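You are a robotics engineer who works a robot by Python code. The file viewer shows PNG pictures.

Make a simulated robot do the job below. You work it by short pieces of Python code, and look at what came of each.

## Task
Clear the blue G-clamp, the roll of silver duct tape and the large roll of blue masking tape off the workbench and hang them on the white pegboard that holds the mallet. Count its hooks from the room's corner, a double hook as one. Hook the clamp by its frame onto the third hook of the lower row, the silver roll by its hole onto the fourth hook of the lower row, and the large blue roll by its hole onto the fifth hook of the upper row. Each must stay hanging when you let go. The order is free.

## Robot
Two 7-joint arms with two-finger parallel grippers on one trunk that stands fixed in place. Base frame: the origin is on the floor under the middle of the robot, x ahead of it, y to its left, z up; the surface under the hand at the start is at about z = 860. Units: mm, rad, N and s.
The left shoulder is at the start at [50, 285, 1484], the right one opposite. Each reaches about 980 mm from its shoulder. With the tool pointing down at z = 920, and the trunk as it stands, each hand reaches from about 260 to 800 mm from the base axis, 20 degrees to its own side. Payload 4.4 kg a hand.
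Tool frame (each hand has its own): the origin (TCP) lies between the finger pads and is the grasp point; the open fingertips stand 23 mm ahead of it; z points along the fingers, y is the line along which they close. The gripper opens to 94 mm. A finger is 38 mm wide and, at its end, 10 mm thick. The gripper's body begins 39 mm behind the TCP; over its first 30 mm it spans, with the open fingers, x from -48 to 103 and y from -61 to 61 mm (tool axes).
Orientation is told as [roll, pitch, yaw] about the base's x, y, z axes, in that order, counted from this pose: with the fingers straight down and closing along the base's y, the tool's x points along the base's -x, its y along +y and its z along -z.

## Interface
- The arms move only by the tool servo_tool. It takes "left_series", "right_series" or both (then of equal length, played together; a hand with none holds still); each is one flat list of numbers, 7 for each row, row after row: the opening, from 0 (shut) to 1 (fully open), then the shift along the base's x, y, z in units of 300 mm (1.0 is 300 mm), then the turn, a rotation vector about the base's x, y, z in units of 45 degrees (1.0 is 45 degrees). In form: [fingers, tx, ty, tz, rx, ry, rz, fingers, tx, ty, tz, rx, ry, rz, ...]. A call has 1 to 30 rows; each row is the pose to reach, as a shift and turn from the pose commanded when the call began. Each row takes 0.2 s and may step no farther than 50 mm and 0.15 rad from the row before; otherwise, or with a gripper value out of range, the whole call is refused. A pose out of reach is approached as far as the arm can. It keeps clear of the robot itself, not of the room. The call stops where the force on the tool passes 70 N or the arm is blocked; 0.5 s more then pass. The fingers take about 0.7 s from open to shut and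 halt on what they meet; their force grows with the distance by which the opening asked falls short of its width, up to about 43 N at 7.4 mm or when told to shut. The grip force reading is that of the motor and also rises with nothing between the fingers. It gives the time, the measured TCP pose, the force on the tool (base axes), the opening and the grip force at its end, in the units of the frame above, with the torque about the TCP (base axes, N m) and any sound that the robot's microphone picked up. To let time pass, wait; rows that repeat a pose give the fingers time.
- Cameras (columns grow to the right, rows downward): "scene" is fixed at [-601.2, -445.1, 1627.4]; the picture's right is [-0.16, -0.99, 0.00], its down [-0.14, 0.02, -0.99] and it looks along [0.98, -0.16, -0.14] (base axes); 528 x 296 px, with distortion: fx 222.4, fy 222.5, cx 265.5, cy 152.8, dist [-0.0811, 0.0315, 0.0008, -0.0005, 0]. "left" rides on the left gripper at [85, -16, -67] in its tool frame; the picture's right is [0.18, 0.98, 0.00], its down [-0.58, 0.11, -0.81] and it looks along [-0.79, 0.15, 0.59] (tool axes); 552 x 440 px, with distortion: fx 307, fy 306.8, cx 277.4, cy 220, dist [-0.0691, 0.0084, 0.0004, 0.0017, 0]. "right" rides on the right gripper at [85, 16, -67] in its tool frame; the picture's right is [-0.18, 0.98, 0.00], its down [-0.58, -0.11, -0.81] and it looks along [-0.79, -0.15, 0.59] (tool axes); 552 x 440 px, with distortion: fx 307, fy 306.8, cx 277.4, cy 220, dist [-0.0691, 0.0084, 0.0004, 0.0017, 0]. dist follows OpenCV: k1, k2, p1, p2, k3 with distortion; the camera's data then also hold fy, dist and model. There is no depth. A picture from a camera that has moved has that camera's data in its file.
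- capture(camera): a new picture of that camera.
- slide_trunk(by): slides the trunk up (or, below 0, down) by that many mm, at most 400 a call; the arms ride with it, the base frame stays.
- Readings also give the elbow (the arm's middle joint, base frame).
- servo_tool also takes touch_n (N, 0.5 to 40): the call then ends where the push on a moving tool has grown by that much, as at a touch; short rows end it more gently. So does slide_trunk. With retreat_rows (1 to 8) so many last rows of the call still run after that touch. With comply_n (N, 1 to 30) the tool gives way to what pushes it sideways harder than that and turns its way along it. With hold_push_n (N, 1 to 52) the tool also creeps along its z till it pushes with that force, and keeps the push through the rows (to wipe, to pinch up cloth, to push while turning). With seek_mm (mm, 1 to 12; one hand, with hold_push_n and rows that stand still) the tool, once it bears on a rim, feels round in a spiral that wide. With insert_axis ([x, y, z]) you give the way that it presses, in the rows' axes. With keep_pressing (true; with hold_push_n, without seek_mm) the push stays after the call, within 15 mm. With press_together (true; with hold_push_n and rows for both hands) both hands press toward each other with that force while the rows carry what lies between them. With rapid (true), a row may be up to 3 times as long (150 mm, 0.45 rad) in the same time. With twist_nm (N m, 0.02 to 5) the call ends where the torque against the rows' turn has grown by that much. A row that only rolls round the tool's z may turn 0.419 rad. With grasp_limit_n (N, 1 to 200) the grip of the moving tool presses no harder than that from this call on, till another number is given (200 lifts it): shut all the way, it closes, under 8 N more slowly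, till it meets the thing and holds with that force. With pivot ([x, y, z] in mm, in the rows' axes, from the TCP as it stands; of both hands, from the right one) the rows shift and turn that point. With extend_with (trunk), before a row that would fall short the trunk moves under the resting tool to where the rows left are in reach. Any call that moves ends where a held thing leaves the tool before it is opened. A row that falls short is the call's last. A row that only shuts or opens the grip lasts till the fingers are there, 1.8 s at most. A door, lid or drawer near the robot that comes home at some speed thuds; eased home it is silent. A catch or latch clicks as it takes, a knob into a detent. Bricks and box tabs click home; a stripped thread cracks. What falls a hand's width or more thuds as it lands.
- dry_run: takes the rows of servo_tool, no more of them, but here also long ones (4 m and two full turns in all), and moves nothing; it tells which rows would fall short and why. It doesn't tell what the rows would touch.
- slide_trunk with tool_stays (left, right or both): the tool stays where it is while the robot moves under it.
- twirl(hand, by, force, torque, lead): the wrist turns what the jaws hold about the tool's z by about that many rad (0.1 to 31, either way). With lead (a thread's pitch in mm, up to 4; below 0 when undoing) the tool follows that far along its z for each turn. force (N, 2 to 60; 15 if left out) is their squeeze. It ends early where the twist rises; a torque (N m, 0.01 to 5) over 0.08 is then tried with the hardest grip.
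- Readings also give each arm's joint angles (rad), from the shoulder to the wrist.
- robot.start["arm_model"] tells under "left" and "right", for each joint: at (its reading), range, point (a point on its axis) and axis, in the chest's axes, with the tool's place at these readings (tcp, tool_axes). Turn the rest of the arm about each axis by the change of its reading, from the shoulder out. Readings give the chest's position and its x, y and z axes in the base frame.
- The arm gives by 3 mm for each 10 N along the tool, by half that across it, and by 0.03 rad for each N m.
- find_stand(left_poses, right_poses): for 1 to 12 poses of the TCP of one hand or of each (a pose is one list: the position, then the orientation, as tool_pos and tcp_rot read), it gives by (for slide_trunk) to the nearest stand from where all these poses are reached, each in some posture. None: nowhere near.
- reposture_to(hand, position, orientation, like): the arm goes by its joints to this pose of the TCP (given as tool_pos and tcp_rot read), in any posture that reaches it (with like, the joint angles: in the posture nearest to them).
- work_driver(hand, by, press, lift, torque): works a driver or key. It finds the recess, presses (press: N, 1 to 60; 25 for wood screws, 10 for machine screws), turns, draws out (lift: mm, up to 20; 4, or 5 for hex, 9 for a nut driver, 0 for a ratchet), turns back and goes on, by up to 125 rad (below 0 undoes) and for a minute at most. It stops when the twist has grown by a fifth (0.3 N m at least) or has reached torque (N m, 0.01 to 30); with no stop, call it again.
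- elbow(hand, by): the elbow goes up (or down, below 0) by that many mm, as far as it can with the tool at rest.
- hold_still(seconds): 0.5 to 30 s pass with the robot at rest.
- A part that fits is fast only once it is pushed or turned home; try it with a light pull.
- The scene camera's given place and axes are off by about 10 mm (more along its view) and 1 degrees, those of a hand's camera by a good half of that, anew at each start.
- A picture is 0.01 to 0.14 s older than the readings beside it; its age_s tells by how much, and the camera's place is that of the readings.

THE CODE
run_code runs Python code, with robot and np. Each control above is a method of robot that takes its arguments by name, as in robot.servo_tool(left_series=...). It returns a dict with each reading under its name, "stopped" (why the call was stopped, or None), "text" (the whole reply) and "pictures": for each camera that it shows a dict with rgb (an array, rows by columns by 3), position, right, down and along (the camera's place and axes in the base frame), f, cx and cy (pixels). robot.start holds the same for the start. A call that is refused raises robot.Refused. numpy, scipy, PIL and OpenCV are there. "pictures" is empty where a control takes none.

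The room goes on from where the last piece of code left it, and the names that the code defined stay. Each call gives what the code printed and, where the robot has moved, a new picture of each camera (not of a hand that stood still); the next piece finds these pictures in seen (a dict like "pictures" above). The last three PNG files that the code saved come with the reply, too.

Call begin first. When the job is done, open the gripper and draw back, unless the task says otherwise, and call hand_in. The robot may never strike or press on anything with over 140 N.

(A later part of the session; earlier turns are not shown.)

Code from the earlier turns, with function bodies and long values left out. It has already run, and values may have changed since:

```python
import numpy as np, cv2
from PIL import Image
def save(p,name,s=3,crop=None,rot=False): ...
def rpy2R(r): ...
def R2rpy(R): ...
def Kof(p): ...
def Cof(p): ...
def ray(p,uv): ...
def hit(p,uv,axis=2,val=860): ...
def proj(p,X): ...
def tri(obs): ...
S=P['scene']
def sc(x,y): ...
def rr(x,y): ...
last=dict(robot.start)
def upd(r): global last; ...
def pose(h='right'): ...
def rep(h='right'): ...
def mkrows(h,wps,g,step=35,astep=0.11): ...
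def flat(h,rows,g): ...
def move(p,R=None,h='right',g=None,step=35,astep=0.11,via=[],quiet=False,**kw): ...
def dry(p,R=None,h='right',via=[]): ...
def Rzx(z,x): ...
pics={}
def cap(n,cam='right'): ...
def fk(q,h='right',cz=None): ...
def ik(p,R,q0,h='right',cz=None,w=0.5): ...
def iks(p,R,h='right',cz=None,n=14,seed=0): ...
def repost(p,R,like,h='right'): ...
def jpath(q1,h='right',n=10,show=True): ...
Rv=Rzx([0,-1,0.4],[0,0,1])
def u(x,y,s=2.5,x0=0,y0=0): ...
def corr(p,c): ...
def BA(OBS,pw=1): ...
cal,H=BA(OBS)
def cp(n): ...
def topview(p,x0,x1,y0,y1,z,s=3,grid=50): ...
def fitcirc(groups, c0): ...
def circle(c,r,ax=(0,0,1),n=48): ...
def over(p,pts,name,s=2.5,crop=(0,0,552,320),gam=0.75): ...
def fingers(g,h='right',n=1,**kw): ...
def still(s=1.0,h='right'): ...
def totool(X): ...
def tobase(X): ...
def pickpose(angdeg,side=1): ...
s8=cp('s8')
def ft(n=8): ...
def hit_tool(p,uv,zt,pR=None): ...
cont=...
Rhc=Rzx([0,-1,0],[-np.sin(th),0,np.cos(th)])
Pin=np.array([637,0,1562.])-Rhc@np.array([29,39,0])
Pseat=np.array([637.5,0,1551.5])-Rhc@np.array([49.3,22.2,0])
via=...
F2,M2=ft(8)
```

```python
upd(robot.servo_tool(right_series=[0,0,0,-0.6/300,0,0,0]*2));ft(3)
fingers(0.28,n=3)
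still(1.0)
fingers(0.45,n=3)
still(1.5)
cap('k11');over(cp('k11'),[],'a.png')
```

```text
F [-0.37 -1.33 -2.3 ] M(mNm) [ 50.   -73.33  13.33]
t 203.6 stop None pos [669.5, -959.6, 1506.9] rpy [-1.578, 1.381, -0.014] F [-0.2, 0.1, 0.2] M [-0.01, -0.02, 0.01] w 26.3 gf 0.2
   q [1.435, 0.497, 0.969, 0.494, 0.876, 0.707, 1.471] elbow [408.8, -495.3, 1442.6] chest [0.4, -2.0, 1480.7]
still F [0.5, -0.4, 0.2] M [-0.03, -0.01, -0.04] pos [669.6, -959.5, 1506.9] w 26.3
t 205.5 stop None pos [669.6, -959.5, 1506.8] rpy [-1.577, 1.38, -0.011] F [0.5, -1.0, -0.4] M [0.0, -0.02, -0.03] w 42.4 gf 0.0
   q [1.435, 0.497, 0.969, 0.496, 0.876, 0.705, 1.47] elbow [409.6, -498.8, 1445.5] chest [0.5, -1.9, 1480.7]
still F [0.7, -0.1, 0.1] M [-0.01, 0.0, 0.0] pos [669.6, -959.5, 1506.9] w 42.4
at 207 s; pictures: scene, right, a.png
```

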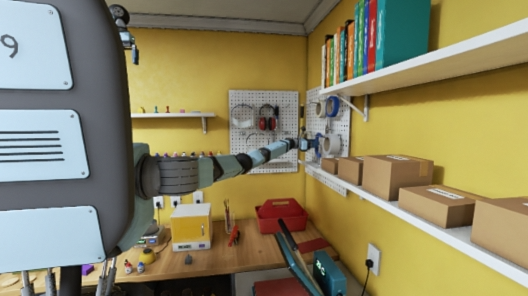

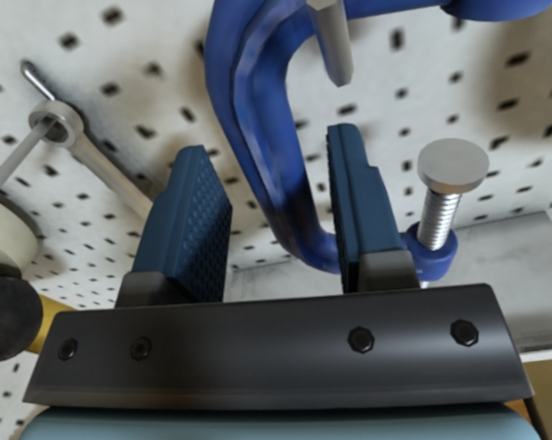

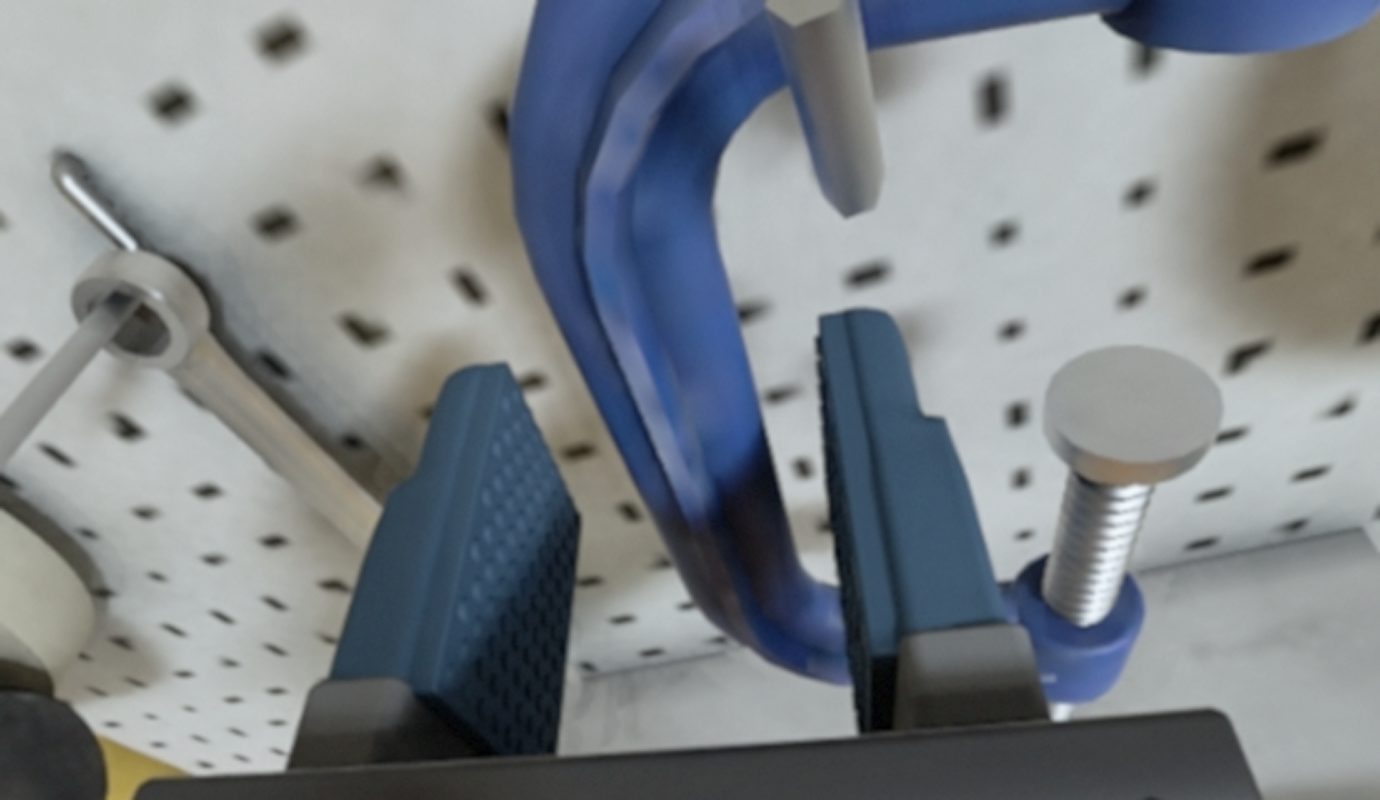

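```python
p0,_=pose()
move([p0[0],-915,p0[2]],Rhc,step=5,touch_n=4)
if not last['stopped']:
    move([p0[0]-10,-840,p0[2]],Rhc,step=20)
    move([610,-760,1470],Rv,g=1.0);still(2)
    cap('e1');over(cp('e1'),[],'a.png')
    move([620,-790,1400],Rv);still(1)
    cap('e2');over(cp('e2'),[],'b.png')
```

```text
["right joints allow a turn about the tool's z of: [1.745, -5.061]"]
t 209.3 stop None pos [670.1, -914.5, 1505.4] rpy [-1.575, 1.378, 0.002] F [0.1, -0.2, -0.1] M [-0.06, -0.03, 0.0] w 42.4 gf 0.1
   q [1.381, 0.335, 1.042, 0.763, 0.92, 0.637, 1.332] elbow [435.7, -438.8, 1415.7] chest [0.6, -1.8, 1480.7]
["right joints allow a turn about the tool's z of: [1.92, -5.236]"]
t 210.6 stop None pos [659.7, -840.8, 1506.9] rpy [-1.576, 1.379, -0.005] F [0.4, -0.6, -0.1] M [0.04, 0.0, 0.02] w 42.4 gf 0.1
   q [1.34, 0.117, 1.1, 1.072, 0.951, 0.586, 1.189] elbow [455.7, -353.9, 1398.0] chest [0.4, -2.2, 1480.7]
["right joints allow a turn about the tool's z of: [1.92, -5.585]"]
t 211.9 stop None pos [610.2, -758.8, 1468.9] rpy [-3.13, 1.191, -1.559] F [0.0, -0.2, -0.2] M [-0.01, -0.04, 0.0] w 94.0 gf 0.0
   q [0.956, 0.017, 0.871, 1.408, 0.82, 0.531, 1.332] elbow [398.7, -308.8, 1251.6] chest [0.4, -1.7, 1480.7]
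still F [-0.7, -1.3, -0.2] M [-0.01, 0.04, -0.02] pos [610.2, -759.3, 1470.4] w 94.0
["right joints allow a turn about the tool's z of: [1.571, -5.585]"]
t 215.0 stop None pos [619.9, -789.1, 1400.4] rpy [3.132, 1.193, -1.583] F [0.0, -0.9, -0.6] M [0.01, 0.0, -0.01] w 94.0 gf 0.1
   q [0.862, 0.113, 0.836, 1.26, 0.817, 0.63, 1.496] elbow [372.2, -346.0, 1220.5] chest [0.5, -1.6, 1480.7]
still F [0.6, -0.4, -0.1] M [-0.03, 0.04, 0.03] pos [619.9, -789.4, 1400.2] w 94.0
at 216 s; pictures: scene, right, a.png, b.png
```

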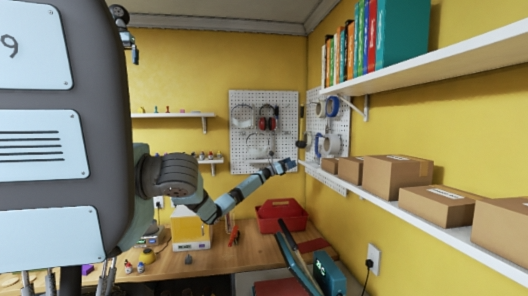

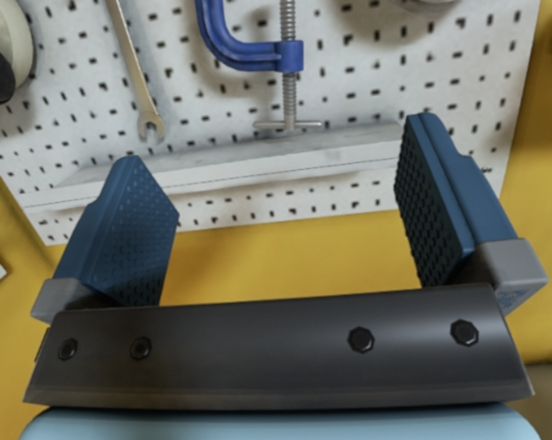

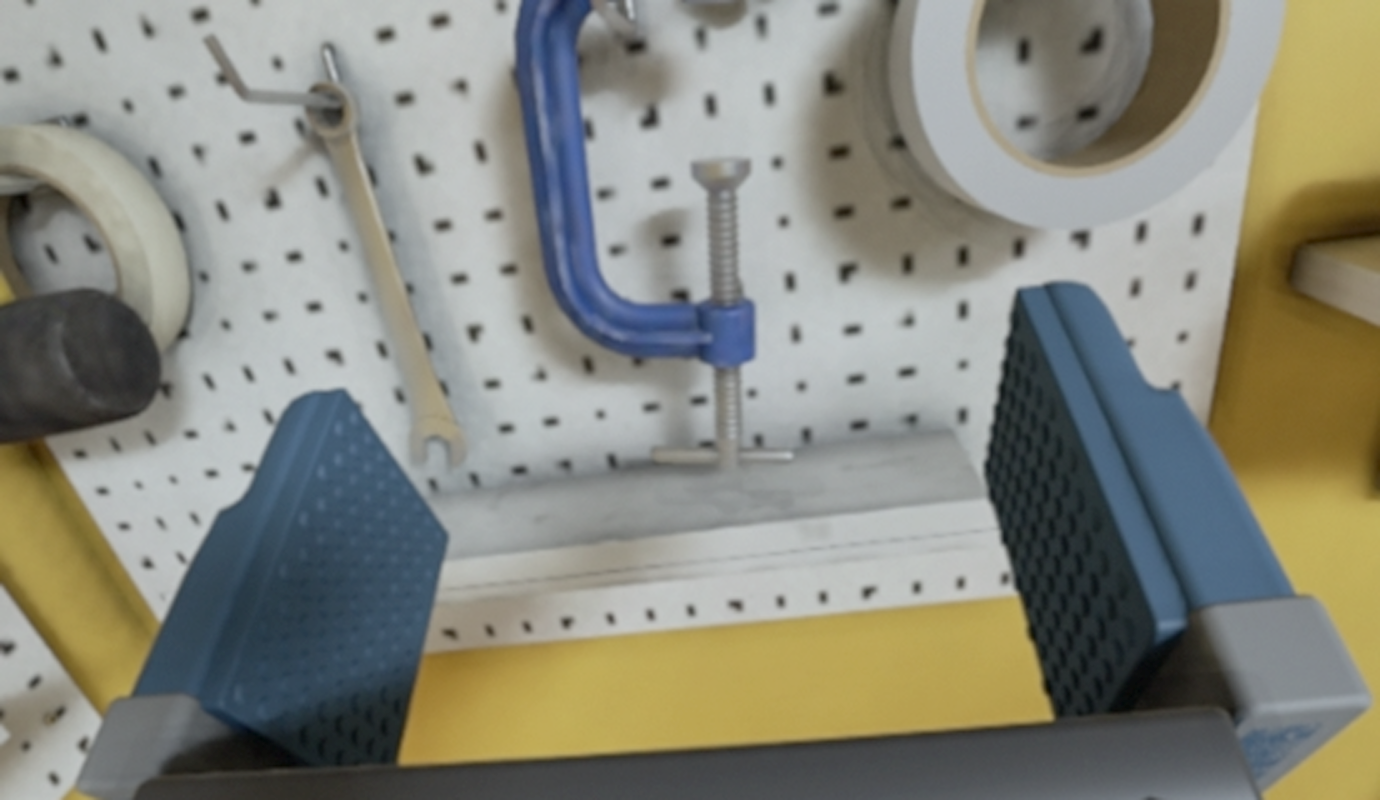

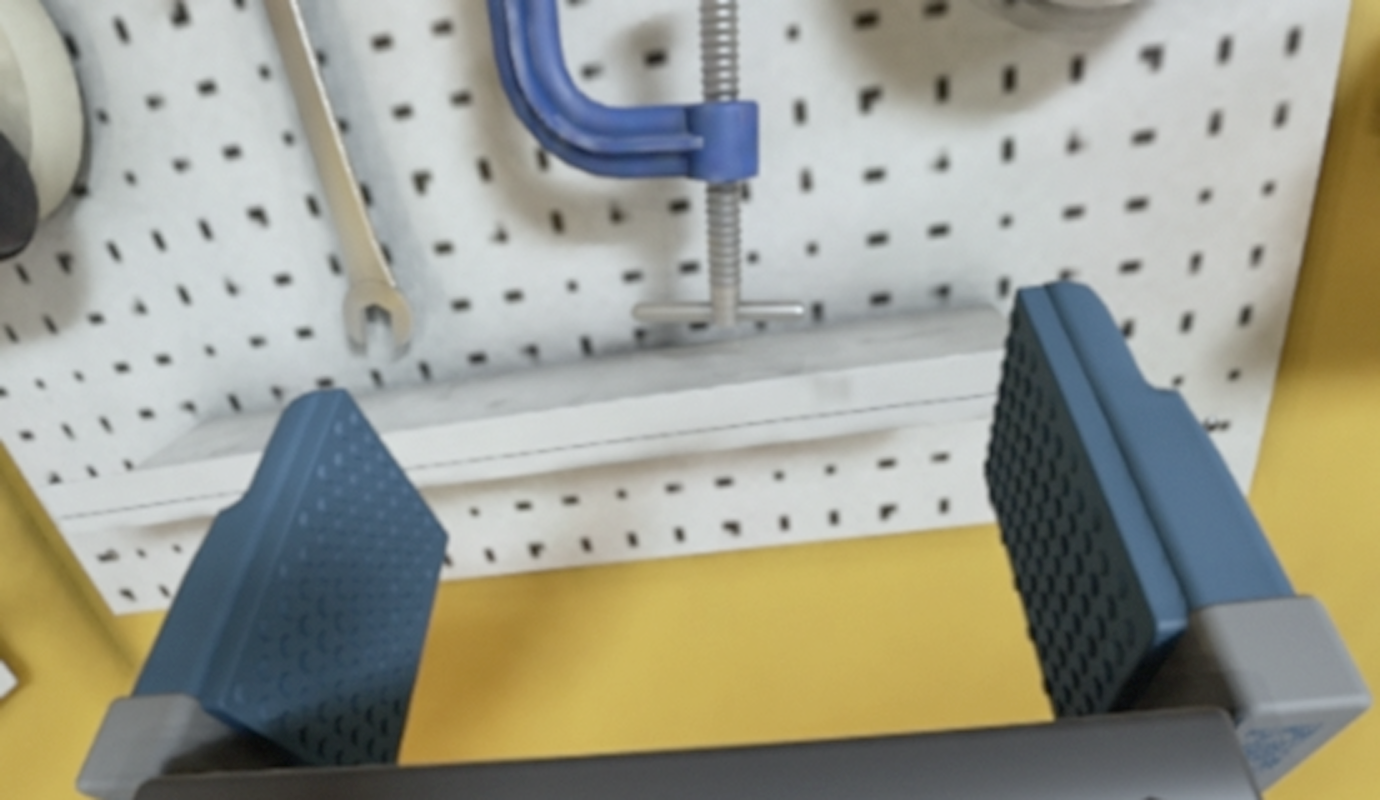

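```python
print('T end',tri([(cp('e1'),u(793,456)),(cp('e2'),u(802,310))]))
Rf=Rzx([0,-1,0.35],[0,0,1])
r=dry([600,-700,1690],Rf)
if 'every row' in r['text']:
    move([600,-700,1690],Rf);still(3);cap('f1');still(5);cap('f2')
    over(cp('f2'),[],'a.png')
    print('diff',np.abs(cv2.GaussianBlur(pics['f1']['rgb'].astype(float),(0,0),1.5)-cv2.GaussianBlur(pics['f2']['rgb'].astype(float),(0,0),1.5)).max())
    s=cap('fs','scene')
    Image.fromarray(np.hstack([cv2.resize(x['rgb'][80:290,130:370],None,fx=3,fy=3,interpolation=cv2.INTER_CUBIC) for x in (S,s)])).save('b.png')
```

```text
T end (array([ 595.3 , -962.4 , 1382.35]), [0.3, 0.3])
every row is in reach
["right joints allow a turn about the tool's z of: [2.443, -5.236]"]
t 218.8 stop None pos [598.7, -698.7, 1690.0] rpy [-3.14, 1.227, -1.572] F [-0.5, -0.2, 0.8] M [0.01, 0.02, -0.01] w 94.0 gf 0.0
   q [1.414, -0.162, 0.962, 1.497, 0.749, 0.386, 0.897] elbow [463.8, -233.4, 1429.6] chest [0.2, -1.6, 1481.1]
still F [1.0, 0.3, -1.2] M [0.0, 0.02, -0.01] pos [599.1, -699.2, 1689.5] w 94.0
still F [0.5, 0.3, 0.5] M [0.01, 0.02, 0.01] pos [599.1, -699.2, 1689.5] w 94.0
diff 27.544765316870453
at 227 s; pictures: scene, right, a.png, b.png
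```

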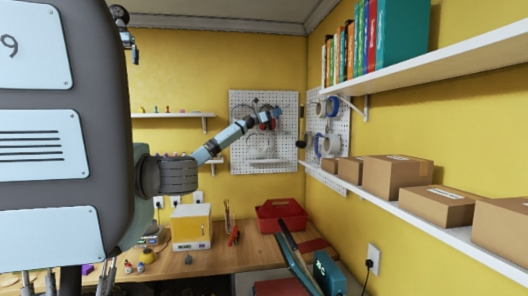

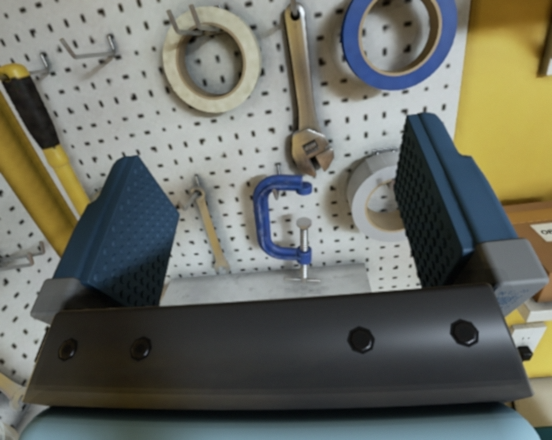

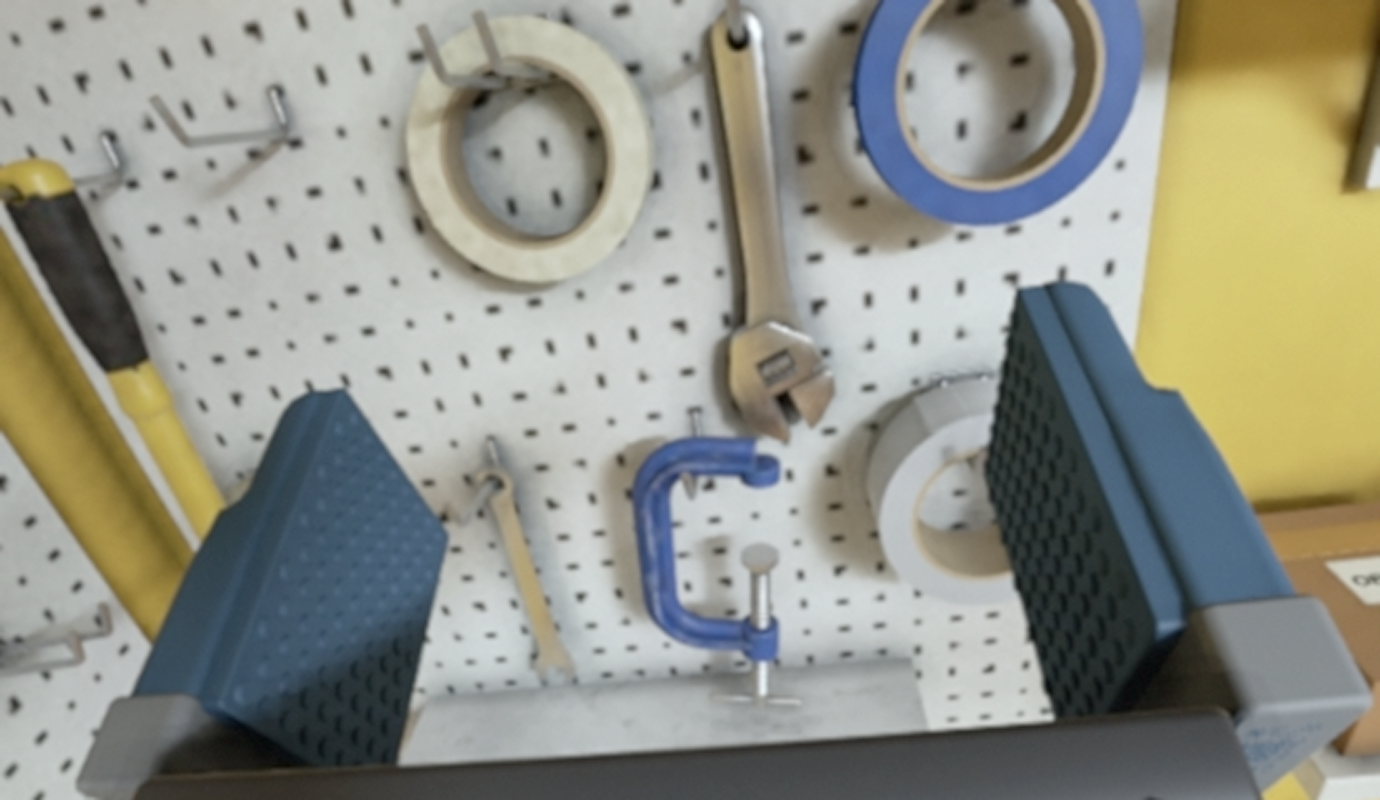

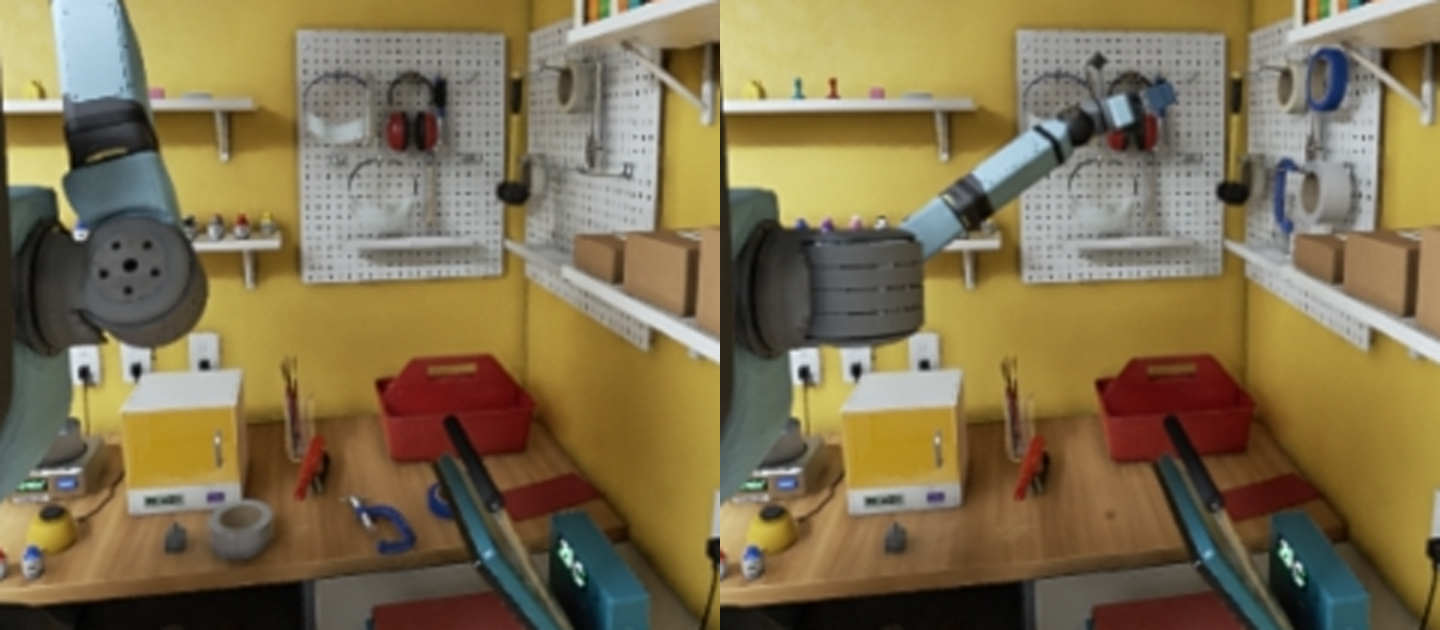

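```python
def dif(a,b):
    A=cv2.GaussianBlur(pics[a]['rgb'].astype(float),(0,0),1.5);Bq=cv2.GaussianBlur(pics[b]['rgb'].astype(float),(0,0),1.5)
    d=np.abs(A-Bq).max(2);print(a,b,d.max().round(1),np.unravel_index(d.argmax(),d.shape));return d
d1=dif('f1','f2')
still(25);cap('f3');still(0.7);cap('f4');still(0.9);cap('f5')
dif('f2','f3');d2=dif('f3','f4');d3=dif('f4','f5')
Image.fromarray(np.clip(np.hstack([d1,d2,d3])*8,0,255).astype(np.uint8)).save('a.png')
```

```text
f1 f2 27.5 (np.int64(293), np.int64(520))
still F [-0.4, 0.0, 0.1] M [-0.02, 0.0, -0.02] pos [599.1, -699.2, 1689.5] w 94.0
still F [0.2, 0.6, -0.2] M [0.02, 0.01, 0.03] pos [599.1, -699.2, 1689.5] w 94.0
still F [-0.3, 0.6, 0.5] M [0.0, 0.03, -0.02] pos [599.1, -699.2, 1689.5] w 94.0
f2 f3 23.6 (np.int64(301), np.int64(508))
f3 f4 28.6 (np.int64(300), np.int64(501))
f4 f5 7.8 (np.int64(182), np.int64(394))
at 253 s; pictures: scene, a.png
```

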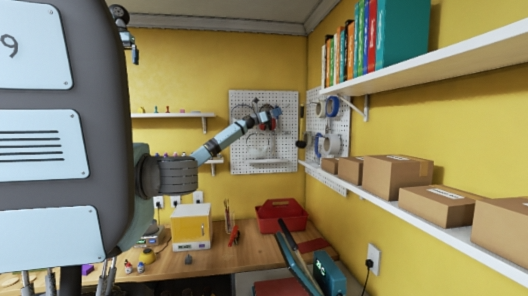

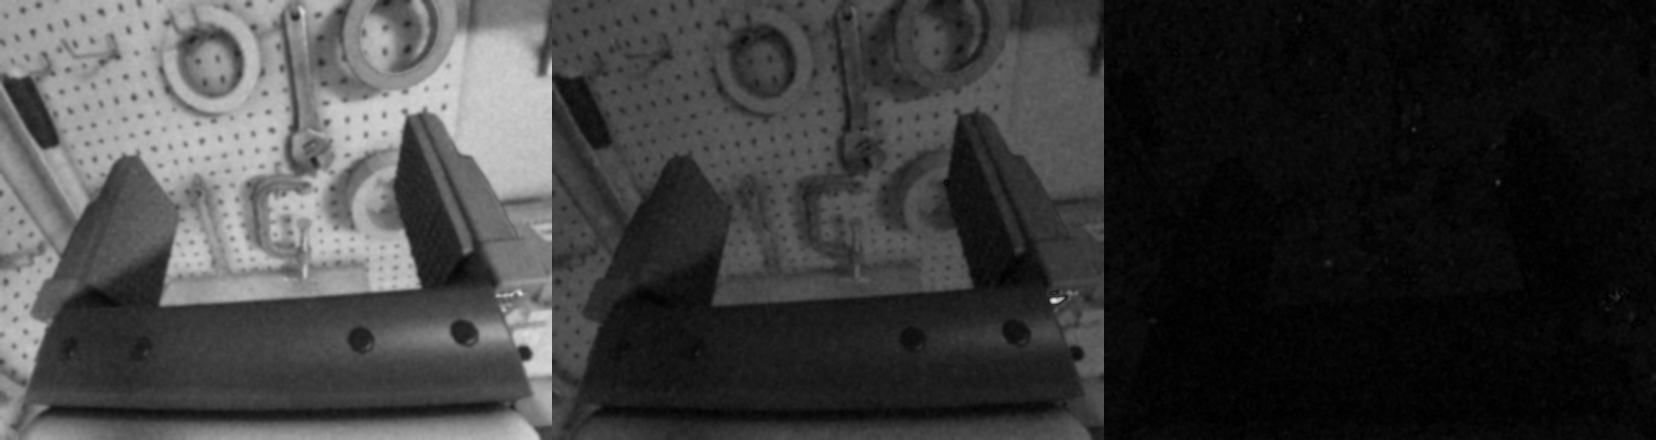

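Request:
hand_in()

```text
Handed in.
```

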